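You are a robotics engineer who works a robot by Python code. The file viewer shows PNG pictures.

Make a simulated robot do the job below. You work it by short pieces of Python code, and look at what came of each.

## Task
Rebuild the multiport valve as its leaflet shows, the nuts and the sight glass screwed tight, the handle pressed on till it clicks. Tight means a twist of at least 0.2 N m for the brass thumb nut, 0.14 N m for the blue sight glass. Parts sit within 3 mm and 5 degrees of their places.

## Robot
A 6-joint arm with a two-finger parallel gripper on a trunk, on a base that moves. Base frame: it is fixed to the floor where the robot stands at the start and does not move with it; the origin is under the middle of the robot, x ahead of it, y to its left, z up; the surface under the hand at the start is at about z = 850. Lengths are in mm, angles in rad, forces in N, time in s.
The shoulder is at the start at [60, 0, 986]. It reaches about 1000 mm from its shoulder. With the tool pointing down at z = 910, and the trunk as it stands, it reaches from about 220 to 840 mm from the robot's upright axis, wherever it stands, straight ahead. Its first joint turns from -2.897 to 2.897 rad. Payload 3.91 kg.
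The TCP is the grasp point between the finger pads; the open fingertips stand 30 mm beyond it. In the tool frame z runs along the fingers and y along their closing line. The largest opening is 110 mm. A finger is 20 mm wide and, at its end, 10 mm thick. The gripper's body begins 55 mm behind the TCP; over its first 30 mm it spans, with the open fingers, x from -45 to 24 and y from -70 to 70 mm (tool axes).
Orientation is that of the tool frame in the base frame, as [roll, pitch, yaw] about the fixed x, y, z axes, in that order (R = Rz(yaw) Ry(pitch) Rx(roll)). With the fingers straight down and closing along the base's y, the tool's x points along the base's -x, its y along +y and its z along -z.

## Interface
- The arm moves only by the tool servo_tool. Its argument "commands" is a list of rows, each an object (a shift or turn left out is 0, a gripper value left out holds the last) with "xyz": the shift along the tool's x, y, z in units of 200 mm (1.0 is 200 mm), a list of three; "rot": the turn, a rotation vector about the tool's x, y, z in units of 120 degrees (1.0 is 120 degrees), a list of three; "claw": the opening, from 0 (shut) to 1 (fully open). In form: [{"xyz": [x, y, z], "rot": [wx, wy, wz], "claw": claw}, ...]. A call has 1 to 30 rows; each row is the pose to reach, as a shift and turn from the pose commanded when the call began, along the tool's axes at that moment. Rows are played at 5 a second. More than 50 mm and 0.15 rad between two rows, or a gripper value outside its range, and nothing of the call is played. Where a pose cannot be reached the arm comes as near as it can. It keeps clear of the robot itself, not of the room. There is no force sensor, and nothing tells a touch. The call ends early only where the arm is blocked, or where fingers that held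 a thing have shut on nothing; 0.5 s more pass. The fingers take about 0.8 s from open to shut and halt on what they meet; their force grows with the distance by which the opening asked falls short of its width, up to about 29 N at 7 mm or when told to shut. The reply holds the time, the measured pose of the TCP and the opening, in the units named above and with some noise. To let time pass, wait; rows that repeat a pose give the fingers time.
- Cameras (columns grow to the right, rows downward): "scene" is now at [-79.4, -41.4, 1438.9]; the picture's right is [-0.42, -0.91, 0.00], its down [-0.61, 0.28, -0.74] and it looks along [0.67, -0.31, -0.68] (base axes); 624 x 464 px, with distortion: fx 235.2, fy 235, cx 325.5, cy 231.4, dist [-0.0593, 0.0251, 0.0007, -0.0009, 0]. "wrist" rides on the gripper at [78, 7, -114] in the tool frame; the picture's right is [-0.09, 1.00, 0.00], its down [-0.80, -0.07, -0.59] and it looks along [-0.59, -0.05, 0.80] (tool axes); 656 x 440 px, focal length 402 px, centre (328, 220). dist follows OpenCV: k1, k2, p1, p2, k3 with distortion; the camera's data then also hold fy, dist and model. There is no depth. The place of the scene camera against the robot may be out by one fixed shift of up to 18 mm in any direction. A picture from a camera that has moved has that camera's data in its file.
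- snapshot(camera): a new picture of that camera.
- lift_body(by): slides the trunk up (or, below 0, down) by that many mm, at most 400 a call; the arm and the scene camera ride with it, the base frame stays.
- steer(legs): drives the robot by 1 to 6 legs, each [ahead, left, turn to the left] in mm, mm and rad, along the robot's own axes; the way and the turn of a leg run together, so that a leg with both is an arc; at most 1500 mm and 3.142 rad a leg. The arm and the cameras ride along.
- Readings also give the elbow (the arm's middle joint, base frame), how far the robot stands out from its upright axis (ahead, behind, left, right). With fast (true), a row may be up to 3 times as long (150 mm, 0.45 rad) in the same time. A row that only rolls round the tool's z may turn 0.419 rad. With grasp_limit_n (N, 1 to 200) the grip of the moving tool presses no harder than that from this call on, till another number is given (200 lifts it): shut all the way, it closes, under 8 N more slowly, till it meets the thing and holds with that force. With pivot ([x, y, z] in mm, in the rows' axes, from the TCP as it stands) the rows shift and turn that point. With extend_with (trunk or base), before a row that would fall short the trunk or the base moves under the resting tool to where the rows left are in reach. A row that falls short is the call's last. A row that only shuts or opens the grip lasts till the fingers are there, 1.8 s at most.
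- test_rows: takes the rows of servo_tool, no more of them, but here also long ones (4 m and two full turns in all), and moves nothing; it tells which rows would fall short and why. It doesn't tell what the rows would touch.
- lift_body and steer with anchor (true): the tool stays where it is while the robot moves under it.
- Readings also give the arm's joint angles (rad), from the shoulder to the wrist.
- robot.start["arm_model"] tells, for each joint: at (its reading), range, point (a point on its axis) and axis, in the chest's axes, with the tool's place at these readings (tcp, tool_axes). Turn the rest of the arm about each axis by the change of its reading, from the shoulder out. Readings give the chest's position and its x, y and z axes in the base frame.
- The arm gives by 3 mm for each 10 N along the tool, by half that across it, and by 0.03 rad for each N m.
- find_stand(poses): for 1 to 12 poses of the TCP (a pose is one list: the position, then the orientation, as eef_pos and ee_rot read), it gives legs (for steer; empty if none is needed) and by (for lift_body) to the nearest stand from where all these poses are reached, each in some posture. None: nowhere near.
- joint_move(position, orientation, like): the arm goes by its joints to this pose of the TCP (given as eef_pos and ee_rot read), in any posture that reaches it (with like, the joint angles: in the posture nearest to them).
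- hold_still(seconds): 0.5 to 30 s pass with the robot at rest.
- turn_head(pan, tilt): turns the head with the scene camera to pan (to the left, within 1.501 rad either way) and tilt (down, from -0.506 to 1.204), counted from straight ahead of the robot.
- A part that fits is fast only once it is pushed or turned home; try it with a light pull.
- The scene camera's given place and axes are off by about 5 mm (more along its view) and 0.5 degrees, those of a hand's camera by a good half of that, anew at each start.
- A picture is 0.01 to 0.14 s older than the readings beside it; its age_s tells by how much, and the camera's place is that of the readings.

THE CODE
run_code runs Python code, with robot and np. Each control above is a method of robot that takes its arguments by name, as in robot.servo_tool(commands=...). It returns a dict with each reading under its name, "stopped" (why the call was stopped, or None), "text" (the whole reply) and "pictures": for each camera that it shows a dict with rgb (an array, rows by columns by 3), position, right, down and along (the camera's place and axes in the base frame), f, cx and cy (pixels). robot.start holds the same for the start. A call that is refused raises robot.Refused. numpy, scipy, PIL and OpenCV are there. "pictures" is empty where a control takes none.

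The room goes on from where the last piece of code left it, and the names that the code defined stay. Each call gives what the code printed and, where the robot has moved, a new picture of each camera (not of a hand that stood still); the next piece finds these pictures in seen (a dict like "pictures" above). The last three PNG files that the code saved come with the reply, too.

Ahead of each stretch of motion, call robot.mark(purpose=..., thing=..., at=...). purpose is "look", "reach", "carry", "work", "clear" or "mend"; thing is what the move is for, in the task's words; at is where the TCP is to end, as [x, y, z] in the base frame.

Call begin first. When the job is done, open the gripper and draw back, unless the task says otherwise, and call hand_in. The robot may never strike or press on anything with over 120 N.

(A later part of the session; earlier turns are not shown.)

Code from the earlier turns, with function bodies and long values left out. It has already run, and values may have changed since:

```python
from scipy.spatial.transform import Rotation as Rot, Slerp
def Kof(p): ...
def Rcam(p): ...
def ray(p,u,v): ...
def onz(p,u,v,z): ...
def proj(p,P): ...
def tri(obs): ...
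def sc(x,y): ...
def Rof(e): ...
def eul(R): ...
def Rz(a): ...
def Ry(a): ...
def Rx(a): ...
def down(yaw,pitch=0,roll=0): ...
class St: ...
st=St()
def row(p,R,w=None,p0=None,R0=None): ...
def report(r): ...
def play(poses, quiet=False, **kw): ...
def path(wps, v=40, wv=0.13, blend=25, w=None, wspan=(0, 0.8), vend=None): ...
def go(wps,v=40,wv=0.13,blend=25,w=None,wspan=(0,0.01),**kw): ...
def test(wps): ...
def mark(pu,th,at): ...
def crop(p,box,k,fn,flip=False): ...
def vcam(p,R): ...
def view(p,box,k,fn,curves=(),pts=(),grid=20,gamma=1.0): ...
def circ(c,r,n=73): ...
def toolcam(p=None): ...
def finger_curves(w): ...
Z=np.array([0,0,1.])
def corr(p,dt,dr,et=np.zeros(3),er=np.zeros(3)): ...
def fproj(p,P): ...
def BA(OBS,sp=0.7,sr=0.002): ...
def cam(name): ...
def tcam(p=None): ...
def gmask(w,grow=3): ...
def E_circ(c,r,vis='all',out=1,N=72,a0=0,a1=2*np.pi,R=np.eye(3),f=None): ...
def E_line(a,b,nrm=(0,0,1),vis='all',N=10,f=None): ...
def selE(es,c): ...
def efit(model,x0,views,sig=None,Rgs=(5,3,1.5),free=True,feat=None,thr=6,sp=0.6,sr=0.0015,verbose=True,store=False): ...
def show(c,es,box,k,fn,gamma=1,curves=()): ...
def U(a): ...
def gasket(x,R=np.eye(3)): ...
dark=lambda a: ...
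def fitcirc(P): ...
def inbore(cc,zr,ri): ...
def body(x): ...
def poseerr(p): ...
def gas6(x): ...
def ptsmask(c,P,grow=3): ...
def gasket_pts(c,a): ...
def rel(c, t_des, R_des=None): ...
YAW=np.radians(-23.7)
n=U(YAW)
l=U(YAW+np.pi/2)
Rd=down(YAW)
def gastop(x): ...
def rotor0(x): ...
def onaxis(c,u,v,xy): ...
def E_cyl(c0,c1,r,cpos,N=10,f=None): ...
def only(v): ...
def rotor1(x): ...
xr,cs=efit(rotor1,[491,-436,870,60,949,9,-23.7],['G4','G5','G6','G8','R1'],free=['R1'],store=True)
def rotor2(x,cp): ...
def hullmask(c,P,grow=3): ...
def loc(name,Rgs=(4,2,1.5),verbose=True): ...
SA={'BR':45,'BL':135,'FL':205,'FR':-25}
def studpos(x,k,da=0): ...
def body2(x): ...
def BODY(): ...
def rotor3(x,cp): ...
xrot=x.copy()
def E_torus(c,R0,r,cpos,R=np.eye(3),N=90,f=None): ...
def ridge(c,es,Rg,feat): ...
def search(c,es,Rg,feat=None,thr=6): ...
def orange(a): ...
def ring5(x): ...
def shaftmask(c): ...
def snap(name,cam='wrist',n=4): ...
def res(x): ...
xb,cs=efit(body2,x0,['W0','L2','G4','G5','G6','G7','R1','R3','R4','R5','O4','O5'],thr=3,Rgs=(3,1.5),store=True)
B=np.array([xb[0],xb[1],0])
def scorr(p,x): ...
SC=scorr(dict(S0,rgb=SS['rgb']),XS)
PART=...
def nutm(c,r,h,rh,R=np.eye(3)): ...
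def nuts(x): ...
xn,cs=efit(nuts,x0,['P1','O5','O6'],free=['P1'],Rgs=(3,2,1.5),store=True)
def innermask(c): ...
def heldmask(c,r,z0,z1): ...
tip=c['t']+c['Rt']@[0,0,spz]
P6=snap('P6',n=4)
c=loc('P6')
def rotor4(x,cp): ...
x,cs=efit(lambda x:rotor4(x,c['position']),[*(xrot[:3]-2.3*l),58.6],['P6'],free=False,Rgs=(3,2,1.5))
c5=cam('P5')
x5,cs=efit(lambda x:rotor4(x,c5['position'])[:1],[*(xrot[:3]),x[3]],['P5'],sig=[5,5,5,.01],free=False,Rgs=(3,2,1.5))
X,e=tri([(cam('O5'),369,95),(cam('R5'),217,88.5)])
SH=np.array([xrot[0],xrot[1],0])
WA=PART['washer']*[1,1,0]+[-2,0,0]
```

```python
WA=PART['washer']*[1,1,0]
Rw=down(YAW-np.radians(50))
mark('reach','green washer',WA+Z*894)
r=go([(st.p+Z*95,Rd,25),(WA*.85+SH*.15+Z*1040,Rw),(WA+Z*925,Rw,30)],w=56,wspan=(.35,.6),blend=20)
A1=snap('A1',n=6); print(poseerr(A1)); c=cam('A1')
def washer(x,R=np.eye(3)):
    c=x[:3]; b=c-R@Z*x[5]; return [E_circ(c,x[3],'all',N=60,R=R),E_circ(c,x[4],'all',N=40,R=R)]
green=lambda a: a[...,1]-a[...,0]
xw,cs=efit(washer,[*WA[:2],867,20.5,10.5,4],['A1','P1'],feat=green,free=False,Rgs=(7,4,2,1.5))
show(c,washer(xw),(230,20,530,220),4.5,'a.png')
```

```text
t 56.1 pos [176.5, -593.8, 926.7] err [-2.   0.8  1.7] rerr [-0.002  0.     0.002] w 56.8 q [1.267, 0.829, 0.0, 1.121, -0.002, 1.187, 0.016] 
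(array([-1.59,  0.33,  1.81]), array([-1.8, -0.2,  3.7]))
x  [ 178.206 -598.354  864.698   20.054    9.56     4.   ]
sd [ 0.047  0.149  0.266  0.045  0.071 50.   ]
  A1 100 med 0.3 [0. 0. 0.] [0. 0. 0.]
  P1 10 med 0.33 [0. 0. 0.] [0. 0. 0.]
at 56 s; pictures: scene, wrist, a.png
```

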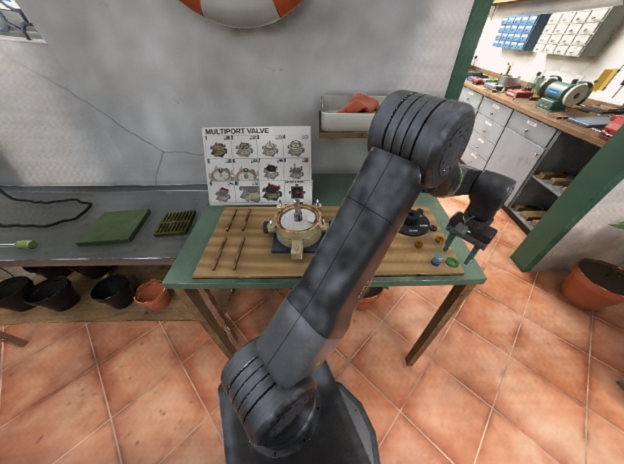

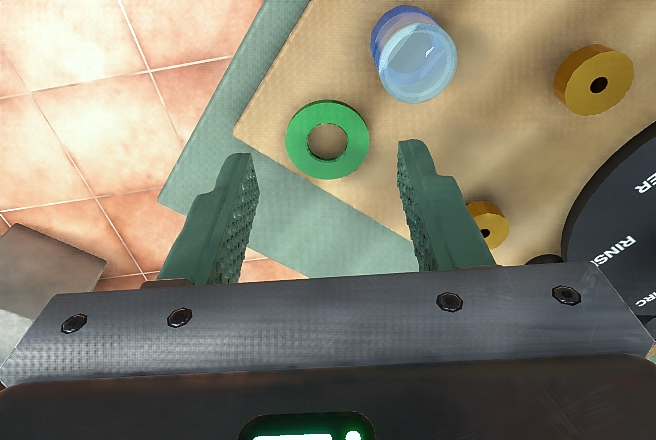

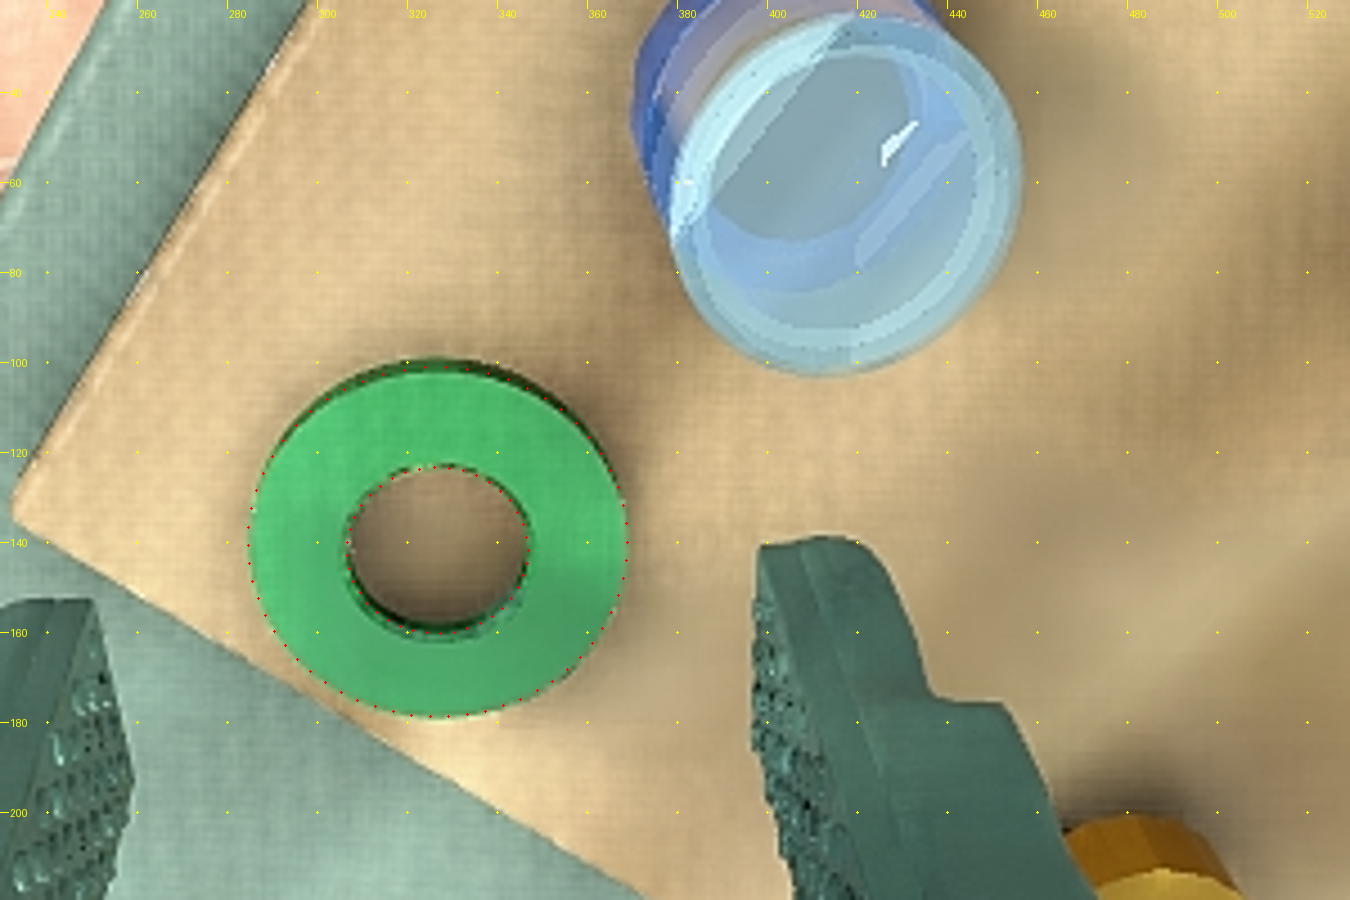

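```python
gch=lambda a:a[...,1]-.5*a[...,0]
def wn(x): return washer(np.r_[x[:5],4])+nuts(x[5:])
x,cs=efit(wn,np.r_[178.3,-597.3,866.5,20,10,xn],['A1','P1','P2','O5'],free=['A1','P1','P2'],Rgs=(2,1.5),store=True,sp=.45)
xw=x[:5]; xn=x[5:]; c=cs[0]; print(c['t']-st.p, c['Rt'].T@(xw[:3]-c['t']))
tg=np.r_[xw[:2],xw[2]-4+30.2]-.6*(c['t']-st.p)
r=go([(tg+Z*8,Rw,15),(tg,Rw,5)],w=52,blend=3)
A2=snap('A2',n=6); print(poseerr(A2)); c=cam('A2')
def wash3(x): return washer(np.r_[x[:3],xw[3:5],4])
x,cs=efit(wash3,xw[:3],['A2'],feat=gch,free=False,Rgs=(5,2,1.5)); print(c['Rt'].T@(x[:3]-c['t']))
```

```text
x  [ 178.401 -598.076  864.777   19.948    9.561  877.739   12.86    11.006    3.189  381.4   -435.511  317.268 -442.149  279.101 -545.108  266.409 -625.7  ]
sd [0.273 0.427 0.458 0.075 0.07  0.224 0.023 0.064 0.023 0.063 0.21  0.12  0.207 0.175 0.291 0.228 0.395]
  A1 206 med 0.2 [ 0.32  0.14 -0.53] [-0.5  1.2  1.4]
  P1 313 med 0.12 [ 0.3  -0.04  0.3 ] [-0.4 -0.2 -0.6]
  P2 259 med 0.15 [-0.6  -0.23  0.19] [-1.6 -0.2 -1.1]
  O5 78 med 0.14 [0. 0. 0.] [0. 0. 0.]
[-1.268  0.461  1.277] [-4.017  0.115 61.507]
t 57.4 pos [178.7, -596.3, 891.6] err [-0.5  2.1  1.4] rerr [-0.002  0.     0.002] w 51.6 q [1.265, 0.883, 0.0, 1.133, 0.0, 1.124, 0.017] 
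(array([-0.63,  1.28,  1.44]), array([-1. , -0.2,  3.1]))
x  [ 177.656 -598.161  863.825]
sd [0.056 0.17  0.293]
  A2 96 med 0.32 [0. 0. 0.] [0. 0. 0.]
[-0.764 -1.14  27.826]
at 57 s; pictures: scene, wrist
```

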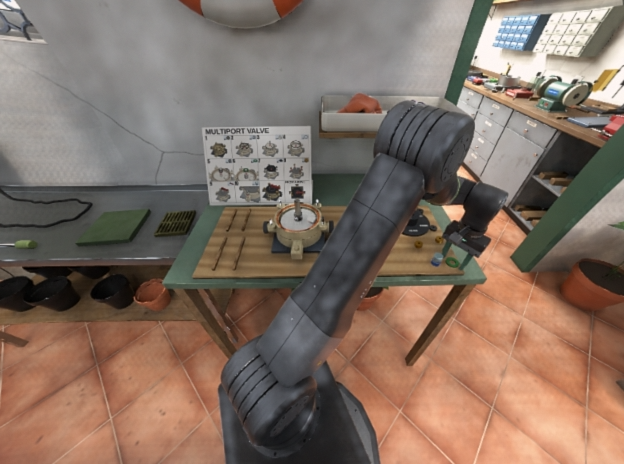

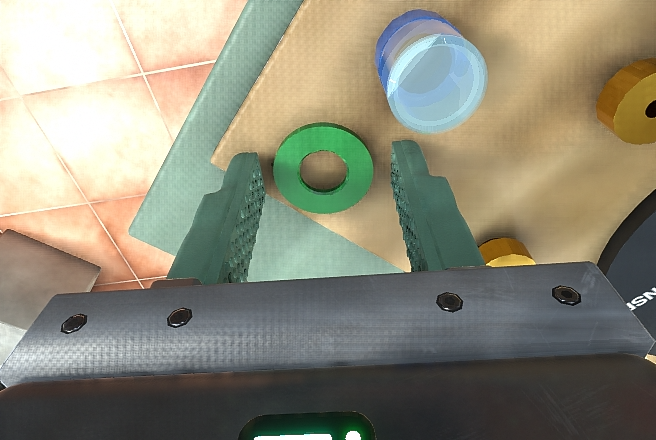

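```python
def washer(x,R=np.eye(3)):
    c=x[:3]; b=c-R@Z*x[5]; return [E_circ(c,x[3],'back',N=60,R=R),E_circ(b,x[3],'front',N=60,R=R),E_circ(c,x[4],'back',-1,N=40,R=R),E_circ(b,x[4],'front',-1,N=40,R=R)]
gchr=lambda a:400*np.clip((a[...,1]-a[...,0])/(a[...,1]+a[...,0]+10),-.05,.15)
x,cs=efit(lambda x:washer(x[:6])+nuts(xn),np.r_[xw[:2],866.5,20,10,4],['A1','A2'],feat=gchr,free=False,Rgs=(3,2,1.5))
xw=x; print(c['Rt'].T@(x[:3]-c['t']))
show(c,washer(x),(220,105,430,235),6.5,'a.png')
```

```text
x  [ 178.288 -600.394  860.349   20.681    9.895    3.411]
sd [0.105 0.486 0.914 0.142 0.101 0.346]
  A1 96 med 0.73 [0. 0. 0.] [0. 0. 0.]
  A2 97 med 0.38 [0. 0. 0.] [0. 0. 0.]
[-3.081 -1.167 31.305]
at 57 s; pictures: a.png
```

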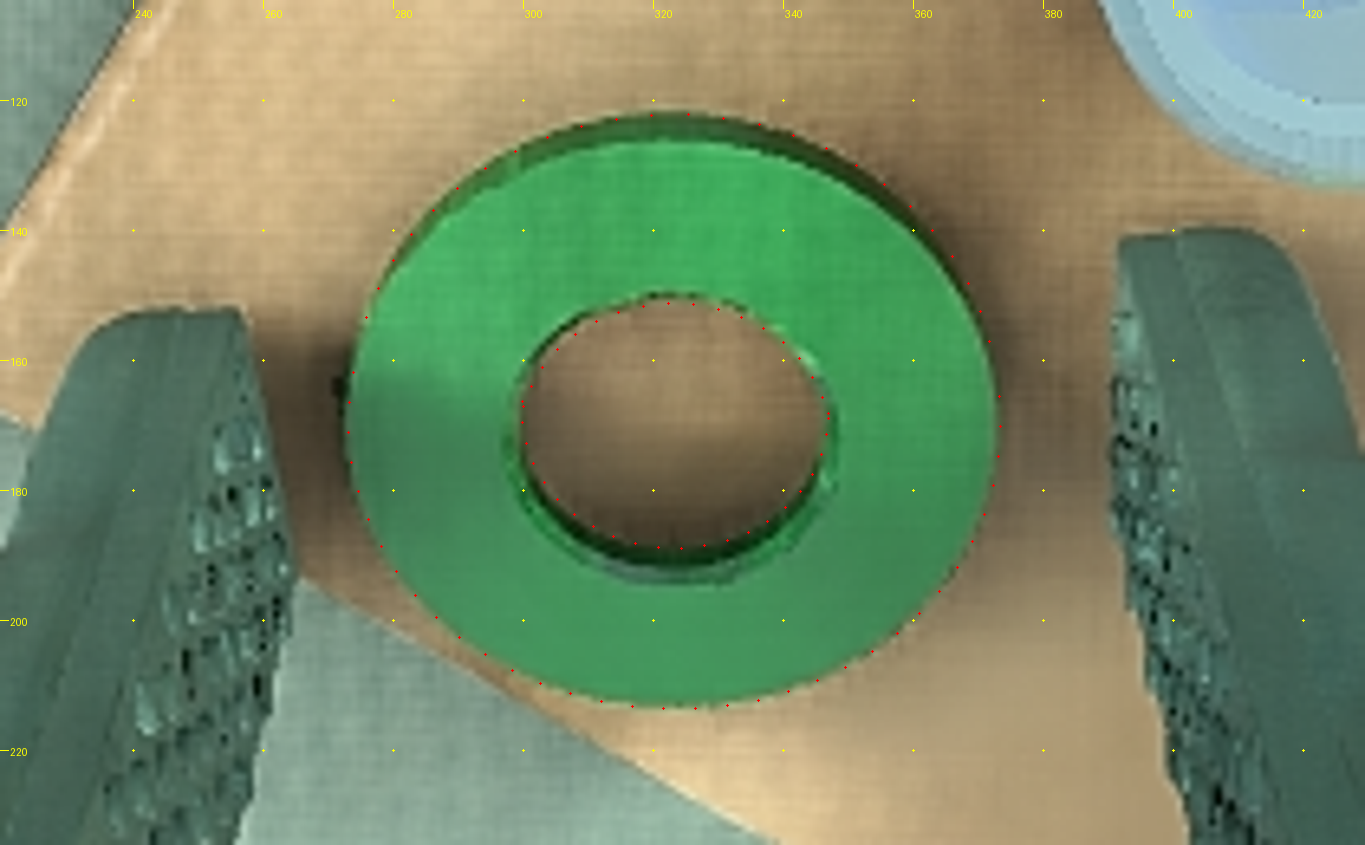

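```python
p1=st.p+st.R@np.array([0,-.8,0])
r=play([(p1,st.R,0),(p1,st.R,0)],grasp_limit_n=20)
if r['gripper_width']>42: r=robot.hold_still(seconds=.5); st.last=r; report(r)
A3=snap('A3',n=6); print(poseerr(A3)); c=cam('A3')
lum=lambda a:a@[.3,.59,.11]
def wtop(x): return [E_circ(x[:3],20,'all',N=90,R=Rot.from_rotvec([x[3],x[4],0],degrees=True).as_matrix())]
x,cs=efit(wtop,[*(c['t']+c['Rt']@[0,0,26]),0,0],['A3'],sig=[9,9,9,.3,.3],feat=gch,free=False,Rgs=(3,2,1.5)); wt=c['Rt'].T@(x[:3]-c['t']); print(wt)
show(c,wtop(x),(220,105,430,235),6.5,'a.png')
```

```text
t 58.6 pos [178.4, -596.4, 891.6] err [0.  2.2 1.4] rerr [0.001 0.002 0.003] w 38.9 q [1.267, 0.885, 0.0, 1.129, 0.0, 1.127, 0.017] 
(array([0.28, 1.18, 1.43]), array([1.4, 1.4, 3.6]))
x  [ 179.098 -599.06   862.773    0.272   -0.154]
sd [0.086 0.215 0.406 0.283 0.258]
  A3 64 med 0.15 [0. 0. 0.] [0. 0. 0.]
[-1.762 -0.033 28.866]
at 59 s; pictures: scene, wrist, a.png
```

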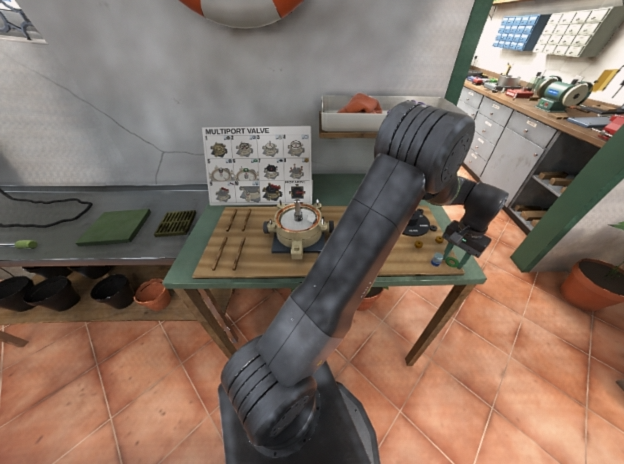

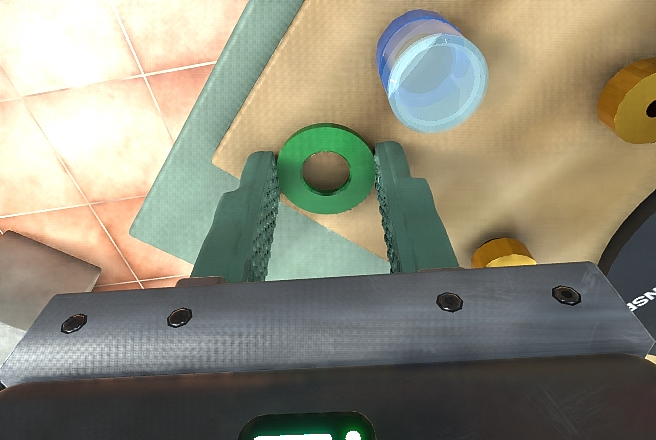

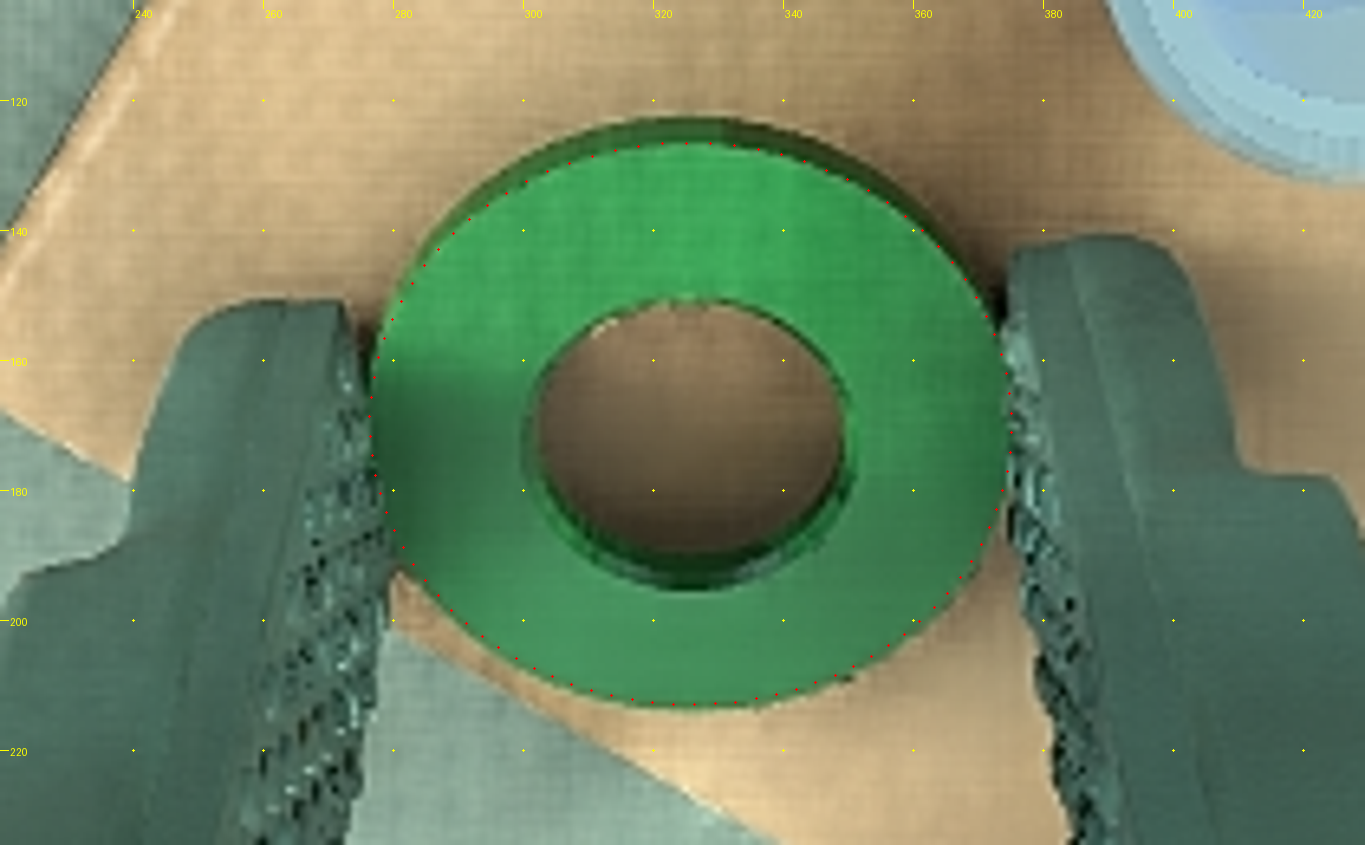

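```python
wt=np.array([-.55,0,26.7])
mark('carry','green washer',B+Z*990)
r=go([(st.p+Z*60,Rw,22),(st.p*[1,1,0]*.4+SH*.6+Z*1068,Rw),(SH+Z*1068,Rw),(SH+Z*1047,Rw,15)],blend=30)
A4=snap('A4',n=4); print(poseerr(A4)); c=cam('A4')
A4['mask']=innermask(c)|heldmask(c,20,26,31)
c=loc('A4'); tip=c['t']+c['Rt']@(wt+[0,0,4]); print(tip,tip[:2]-SH[:2],c['t']-st.p)
USEMASK=False
def rotor5(x,cp): return [E_circ(x[:3]+Z*1.8,58.75,'all',N=120,f=inbore(xb,xb[5],xb[6]+1))]
x,cs=efit(lambda x:rotor5(x,c['position']),xrot[:3],['A4'],sig=[5,5,.3],free=False,Rgs=(3,2,1.5)); print(x[:2]-B[:2],tip[:2]-x[:2]); USEMASK=True
show(c,BODY(),(130,0,530,260),3.5,'a.png',curves=[circ(SH+Z*1009,9),circ(tip,9.5),circ(tip+Z*4,19.7)])
```

```text
t 63.3 pos [491.6, -210.0, 1046.5] err [ 0.1 -0.4 -0.5] rerr [0.001 0.002 0.003] w 39.1 q [0.316, 0.447, 0.0, 1.391, 0.002, 1.302, 0.967] 
(array([-0.13, -0.87, -0.68]), array([1.2, 0.6, 3.2]))
x  [0.]
sd [1.]
  A4 137 med 0.17 [ 0.44  0.04 -0.13] [-1.1  0.3  2.3]
[ 491.956 -210.92  1015.493] [ 0.439 -1.352] [ 0.308 -0.826 -0.806]
x  [ 491.024 -209.939  930.682]
sd [0.055 0.086 0.164]
  A4 66 med 0.1 [0. 0. 0.] [0. 0. 0.]
[-1.345 -2.273] [ 0.933 -0.982]
at 63 s; pictures: scene, wrist, a.png
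```

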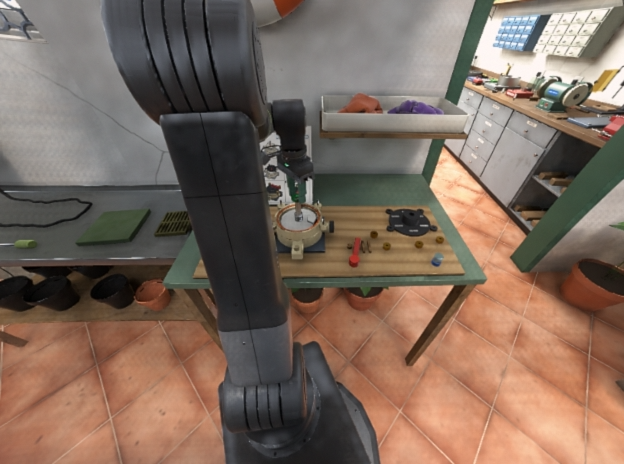

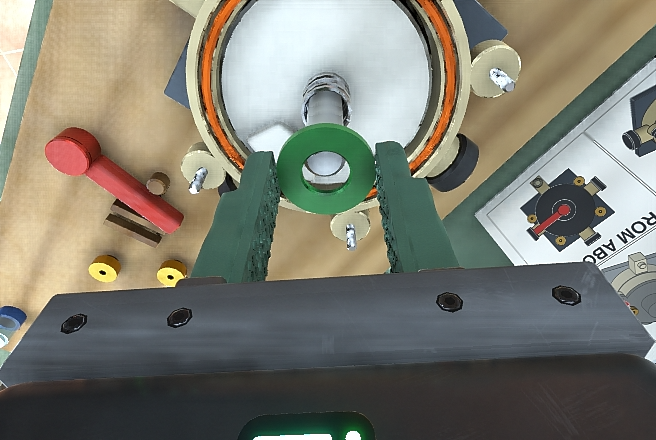

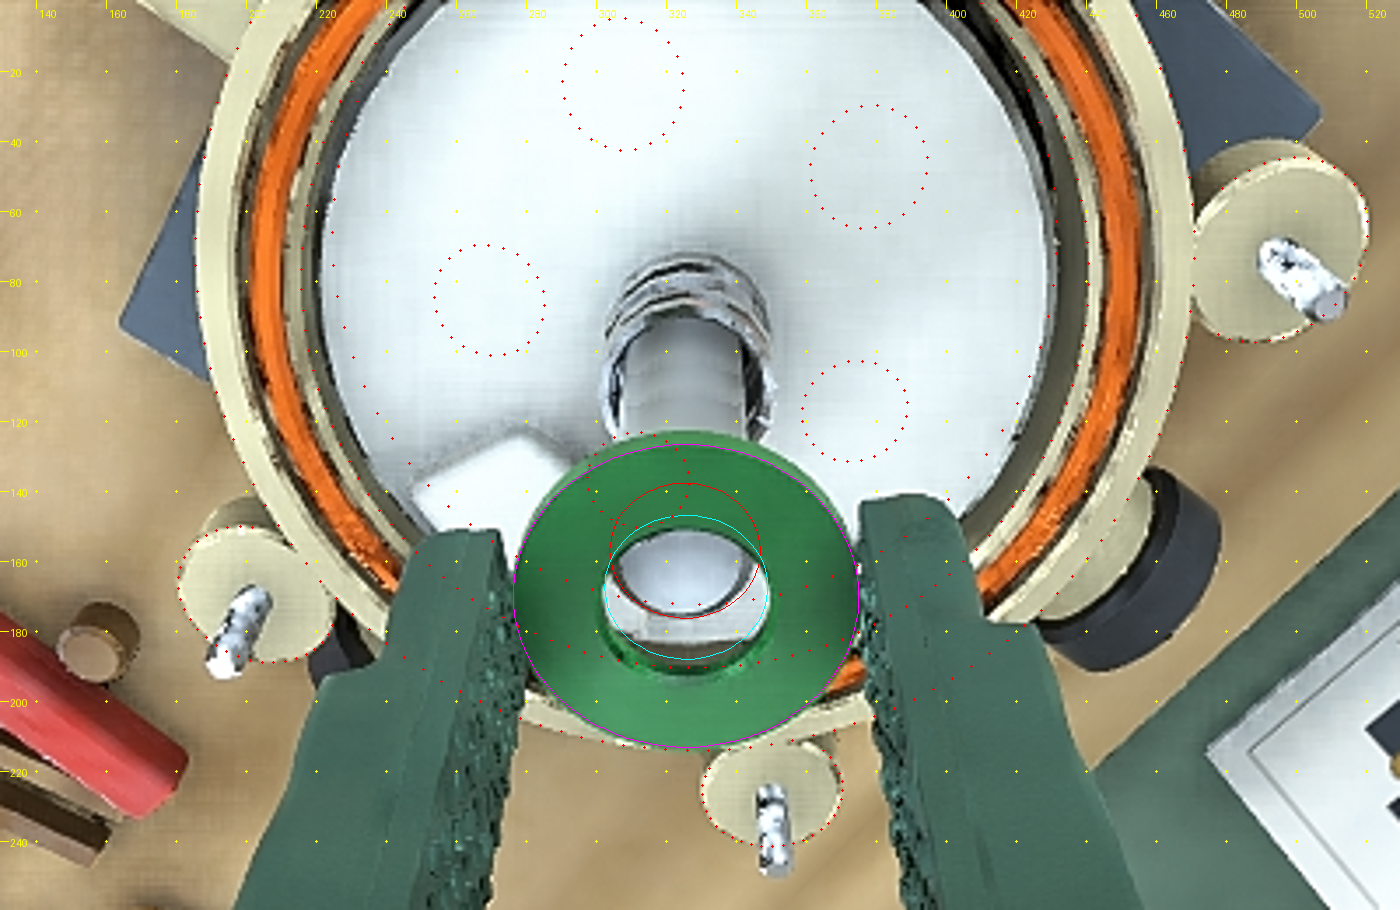

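```python
SH=np.array([491.3,-209.6,0])
d=np.r_[(SH-tip)[:2]*.9,0]
r=go([(st.p+d-Z*2,None,2),(st.p+d-Z*14,None,4)],blend=.5)
A5=snap('A5',n=4); print(poseerr(A5)); c=cam('A5')
A5['mask']=innermask(c)|heldmask(c,20,26,31)
c=loc('A5'); tip=c['t']+c['Rt']@(wt+[0,0,4]); print(tip,tip[:2]-SH[:2],c['t']-st.p)
view(c,(220,60,430,235),6,'a.png',curves=[circ(SH+Z*1009,9),circ(tip+Z*4,19.7)])
```

```text
t 64.8 pos [489.0, -207.8, 1033.9] err [-1.9  0.6  0.9] rerr [0.001 0.002 0.003] w 39.1 q [0.312, 0.454, 0.0, 1.419, 0.002, 1.267, 0.97] 
(array([-1.26,  0.74,  0.54]), array([1. , 0.6, 4.3]))
x  [0.]
sd [1.]
  A5 136 med 0.17 [ 0.85 -0.79 -0.07] [-1.  -0.3  1.9]
[ 490.656 -208.954 1002.77 ] [-0.644  0.646] [-0.418 -0.047  0.47 ]
at 65 s; pictures: scene, wrist, a.png
```

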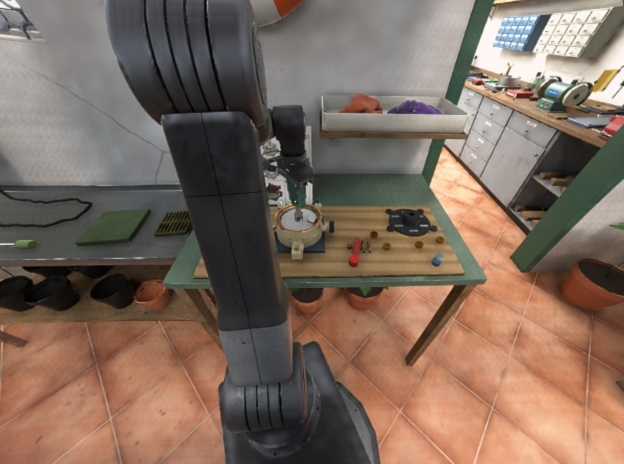

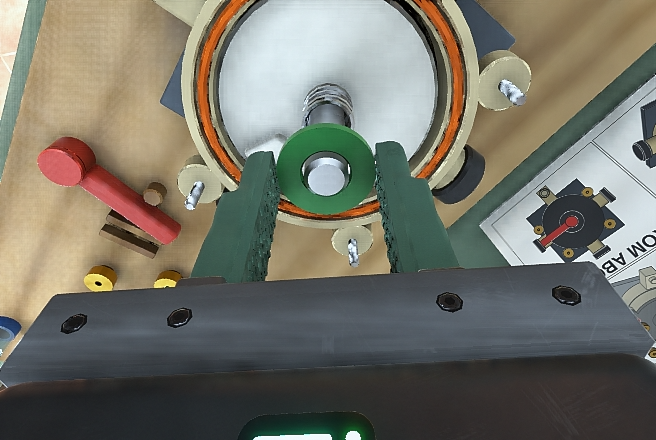

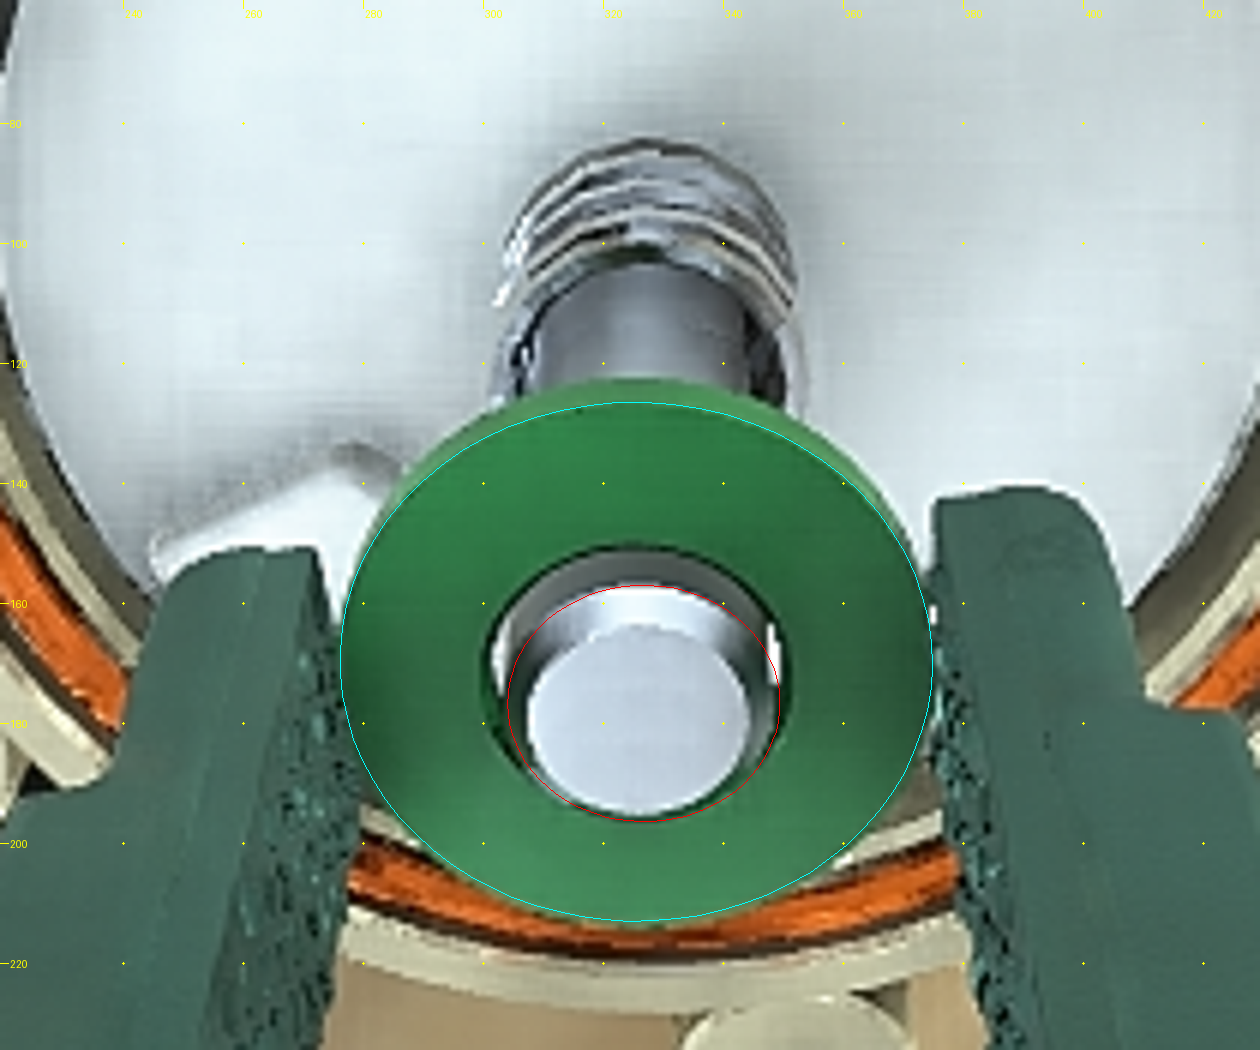

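```python
e=np.r_[(B-tip)[:2]+[.1,.4],0]
r=go([(st.p+np.array([.5,0,974-tip[2]]),None,12),(st.p+e+Z*(962-tip[2]),None,5)],blend=4)
A6=snap('A6',n=4); print(poseerr(A6)); c=cam('A6')
A6['mask']=innermask(c)|heldmask(c,20,26,31)
c=loc('A6'); tip=c['t']+c['Rt']@(wt+[0,0,4]); print(tip,tip[:2]-B[:2],c['t']-st.p)
USEMASK=False
x,cs=efit(lambda x:rotor4(x,c['position']),[*B[:2],930.8,58.75],['A6'],sig=[5,5,.5,.01],free=False,Rgs=(5,2,1.5)); print('rotor off',x[:2]-B[:2]); USEMASK=True
show(c,rotor4(x,c['position']),(160,0,500,290),4,'a.png')
```

```text
t 66.4 pos [492.7, -206.4, 992.2] err [-0.   0.3 -0. ] rerr [-0.     0.002  0.003] w 39.1 q [0.307, 0.501, 0.0, 1.478, -0.002, 1.161, 0.976] 
(array([-0.01,  0.39, -0.09]), array([-0.3,  1.8,  3.5]))
x  [0.]
sd [1.]
  A6 103 med 0.15 [-0.47 -0.55  0.25] [-0.9  1.   1.9]
[ 492.339 -207.409  961.69 ] [-0.03   0.256] [-0.474 -0.152  0.16 ]
x  [ 491.91  -208.674  930.746   58.751]
sd [0.029 0.05  0.104 0.01 ]
  A6 146 med 0.18 [0. 0. 0.] [0. 0. 0.]
rotor off [-0.459 -1.009]
at 66 s; pictures: scene, wrist, a.png
```

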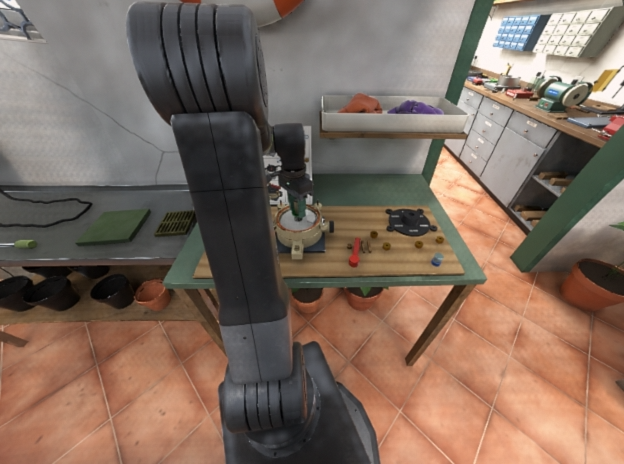

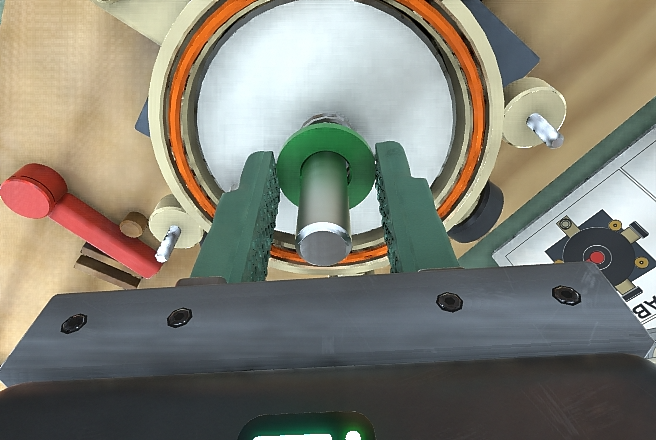

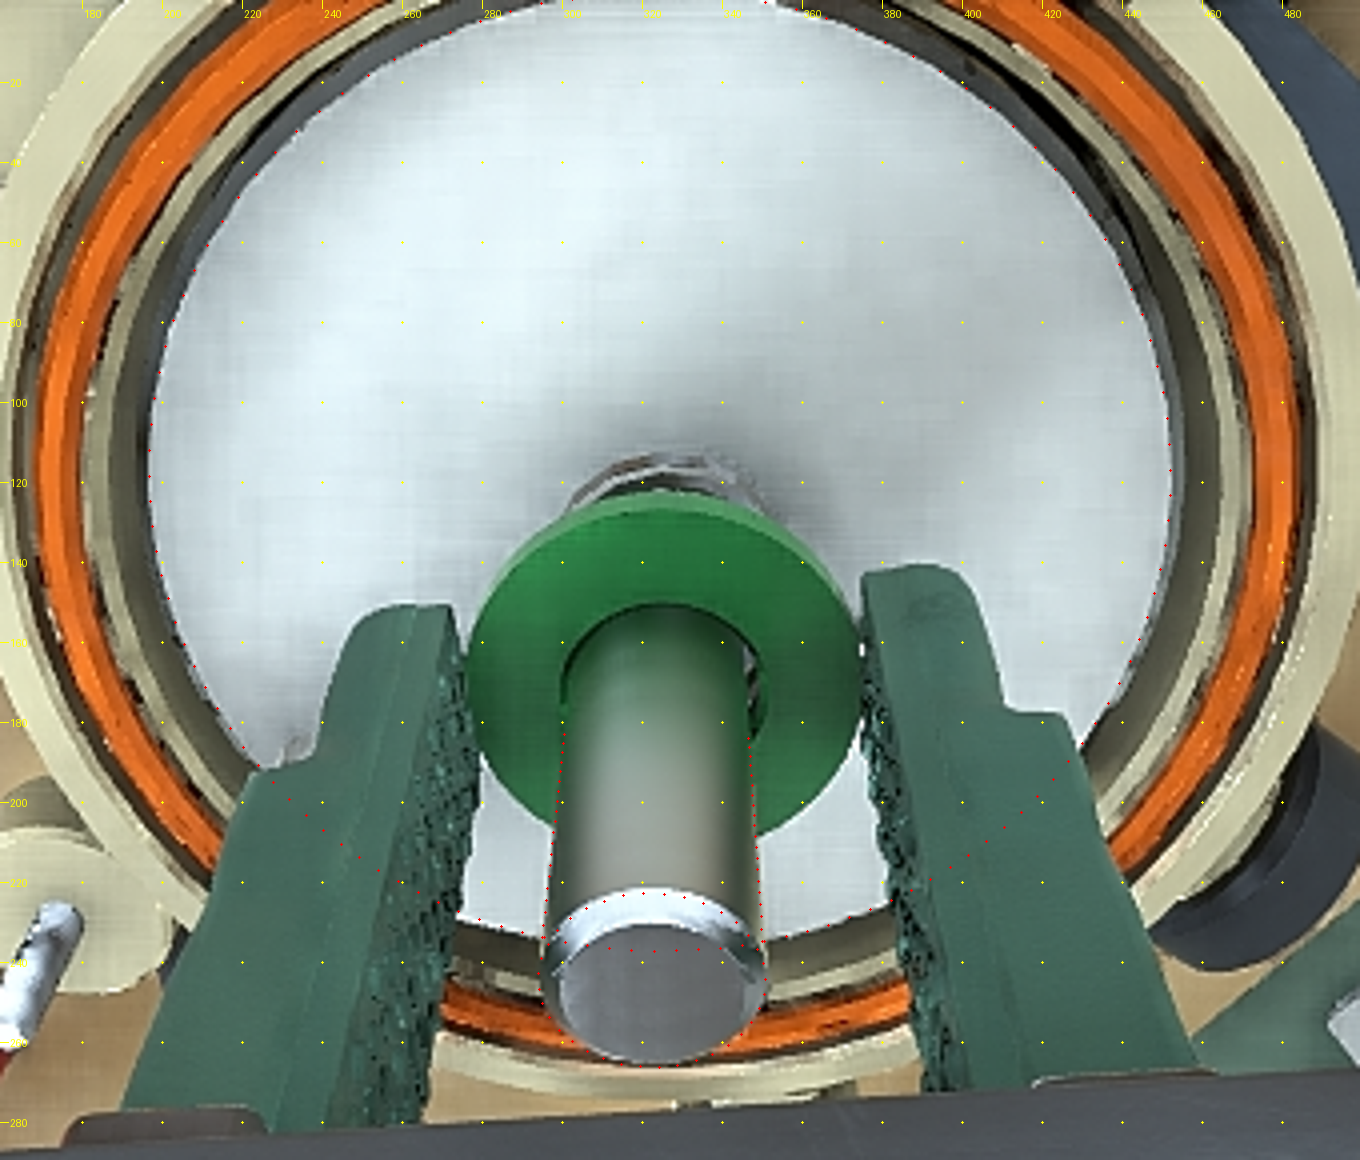

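```python
xrot[:3]=x[:3]; SH=np.array([xrot[0],xrot[1],0])
mark('clear','green washer',st.p+Z*68)
p1=st.p-Z*1.5
r=play([(p1,st.R,None),(p1,st.R,50)])
r=go([(st.p+Z*70,down(YAW-np.radians(20)),25)],w=80,wspan=(.2,.6))
A7=snap('A7',n=6); print(poseerr(A7)); c=cam('A7'); A7['mask']=innermask(c); c=loc('A7')
USEMASK=False
x,cs=efit(lambda x:rotor4(x,c['position']),[*SH[:2],930.8,58.75],['A7'],sig=[5,5,.5,.01],free=False,Rgs=(3,2,1.5)); print('rotor off',x[:2]-B[:2]); xrot[:3]=x[:3]
xx,cs=efit(lambda x:[E_circ(x,19.7)],[*SH[:2],962],['A7'],free=False,Rgs=(5,2,1.5),feat=lum); print('washer',xx-B)
USEMASK=True
show(c,rotor4(x,c['position'])+[E_circ(xx,19.7)],(180,0,480,220),4.5,'a.png',1.8)
```

```text
t 67.2 pos [492.1, -205.8, 990.3] err [-0.6  0.9 -0.4] rerr [-0.001  0.002  0.003] w 49.9 q [0.307, 0.504, 0.0, 1.48, -0.002, 1.159, 0.976] 
t 68.8 pos [492.5, -204.4, 1060.3] err [-0.2  2.3 -0.4] rerr [0.003 0.    0.002] w 79.5 q [0.307, 0.431, 0.0, 1.372, 0.0, 1.34, 0.454] 
(array([-0.55,  1.89,  0.14]), array([1.3, 0.7, 2.3]))
x  [0.]
sd [1.]
  A7 140 med 0.14 [-0.32 -1.49 -0.29] [-2.   0.9  1.1]
x  [ 492.171 -208.426  930.496   58.75 ]
sd [0.063 0.069 0.167 0.01 ]
  A7 167 med 0.19 [0. 0. 0.] [0. 0. 0.]
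rotor off [-0.199 -0.761]
x  [ 491.889 -206.891  968.145]
sd [0.138 0.154 0.511]
  A7 53 med 0.08 [0. 0. 0.] [0. 0. 0.]
washer [ -0.481   0.774 968.145]
at 69 s; pictures: scene, wrist, a.png
```

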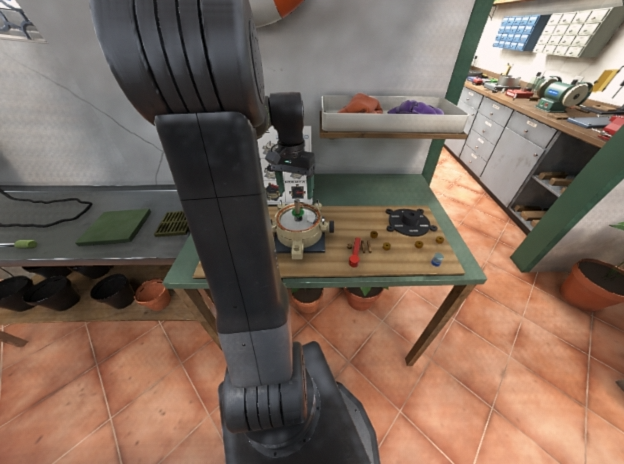

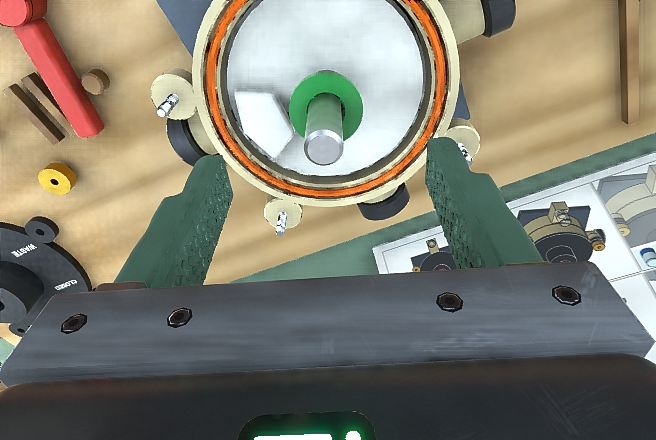

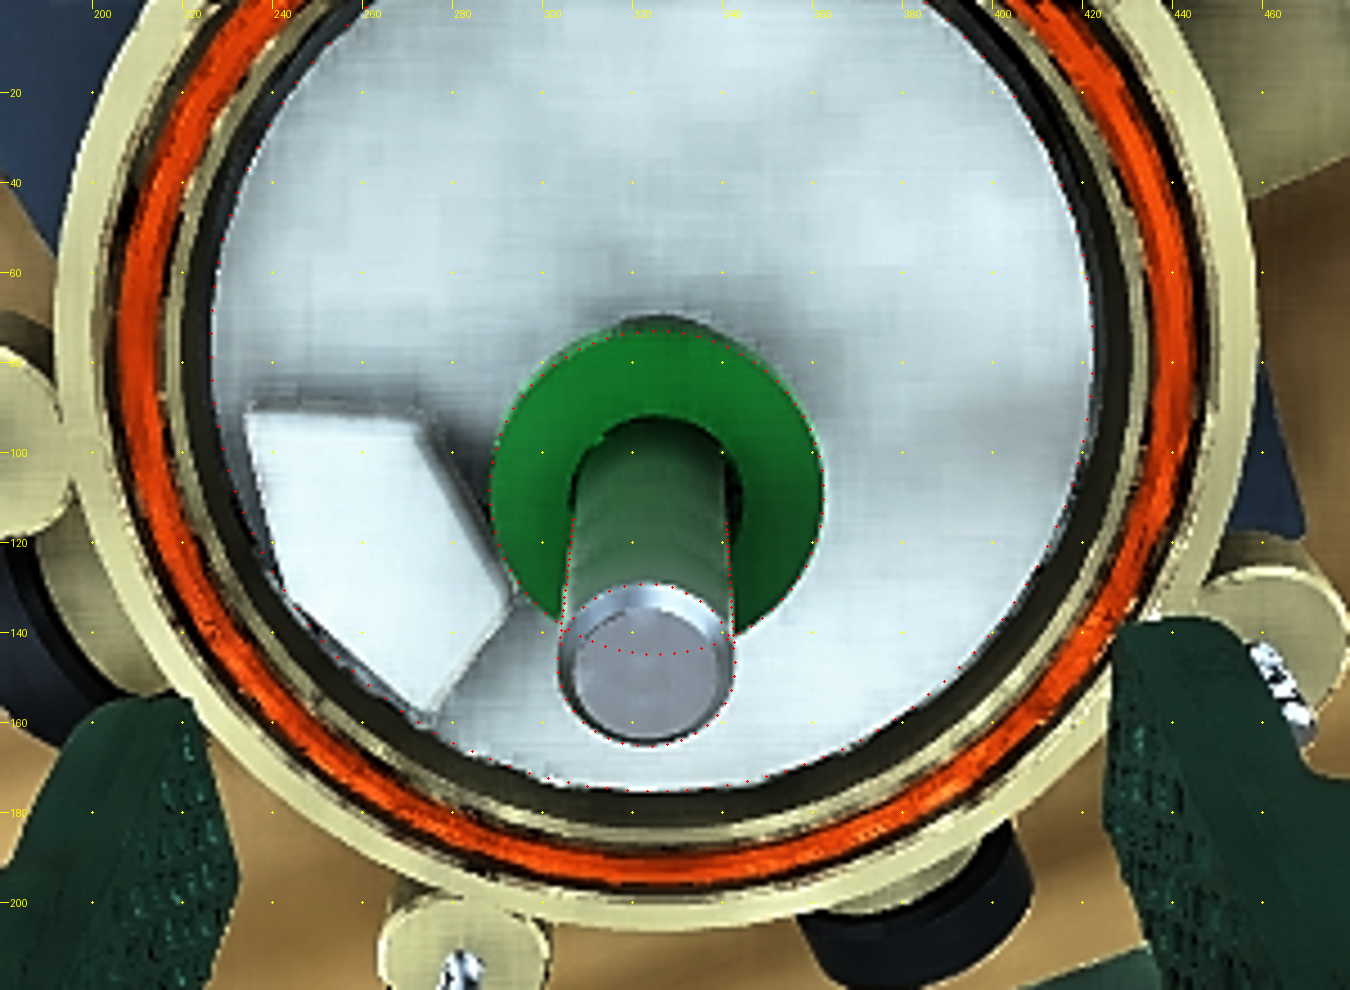

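```python
SH=np.array([xrot[0],xrot[1],0])
P=[onz(c,u,v,941) for u,v in [(272,93.5),(292,132.5),(234,92),(274.3,158.3),(243.5,133)]]
ang=lambda d: np.degrees(np.arctan2(d[1],d[0]))
print(ang(P[1]-P[0]),ang(P[3]-P[2]),ang((P[3]+P[2])/2-SH)+90,ang(P[4]-SH)+90)
def lid(x,R=np.eye(3)):
    # x: centre of the plate's top (3), yaw, plate r, ear r, hole r, boss r, boss height, bore r, thickness, stud circle
    c=x[:3]; a=np.radians(x[3]); rp,re,rh,rb,hb,rc,th,rs=x[4:12]; ax=R@Z
    ears=[c+rs*R@U(a+np.radians(SA[k]-90)) for k in SA]
    def notboss(P,c_):
        o=c_['position']; ok=np.ones(len(P),bool)
        for h in np.linspace(0,hb,6):
            t=((c+ax*h-P)@ax)/((o-P)@ax); Q=P+(o-P)*t[:,None]; ok&=np.linalg.norm(Q-c-ax*h,axis=1)>rb+2
        return ok
    fp=lambda P,c_: np.all([np.linalg.norm(P-e,axis=1)>re+2 for e in ears],0)&notboss(P,c_)
    fe=lambda P,c_: (np.linalg.norm(P-c,axis=1)>rp+2)&notboss(P,c_)
    es=[E_circ(c,rp,'back',N=120,R=R,f=fp),E_circ(c-ax*th,rp,'front',N=120,R=R,f=fp),E_circ(c+ax*hb,rb,'front2',N=60,R=R),E_circ(c+ax*hb,rc,'all',N=36,R=R)]
    for e in ears: es+=[E_circ(e,re,'back',N=40,R=R,f=fe),E_circ(e-ax*th,re,'front',N=40,R=R,f=fe),E_circ(e,rh,'back',-1,N=20,R=R,f=notboss)]
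    return es
USEMASK=False
xl,cs=efit(lid,[391.5,-599.5,871,-23.7,76,13,4.5,30,30,10,8,87.9],['R1','R2','P1','A1','A7'],free=False,Rgs=(5,3,1.5))
show(cs[0],lid(xl),(0,0,200,180),5,'a.png',.7); show(cs[2],lid(xl),(80,180,400,290),4,'b.png',.7); USEMASK=True
```

```text
-25.43028474895869 -23.547383829839376 -24.152702525121043 -23.62670981327777
x  [ 391.459 -599.639  867.654  -23.72    75.761   13.555    3.882   29.972   32.432    9.654    7.626   87.916]
sd [0.055 0.076 0.139 0.035 0.076 0.072 0.102 0.186 0.273 0.14  0.205 0.064]
  R1 131 med 0.15 [0. 0. 0.] [0. 0. 0.]
  R2 37 med 0.87 [0. 0. 0.] [0. 0. 0.]
  P1 106 med 0.14 [0. 0. 0.] [0. 0. 0.]
  A1 27 med 0.19 [0. 0. 0.] [0. 0. 0.]
  A7 75 med 0.21 [0. 0. 0.] [0. 0. 0.]
at 69 s; pictures: a.png, b.png
```

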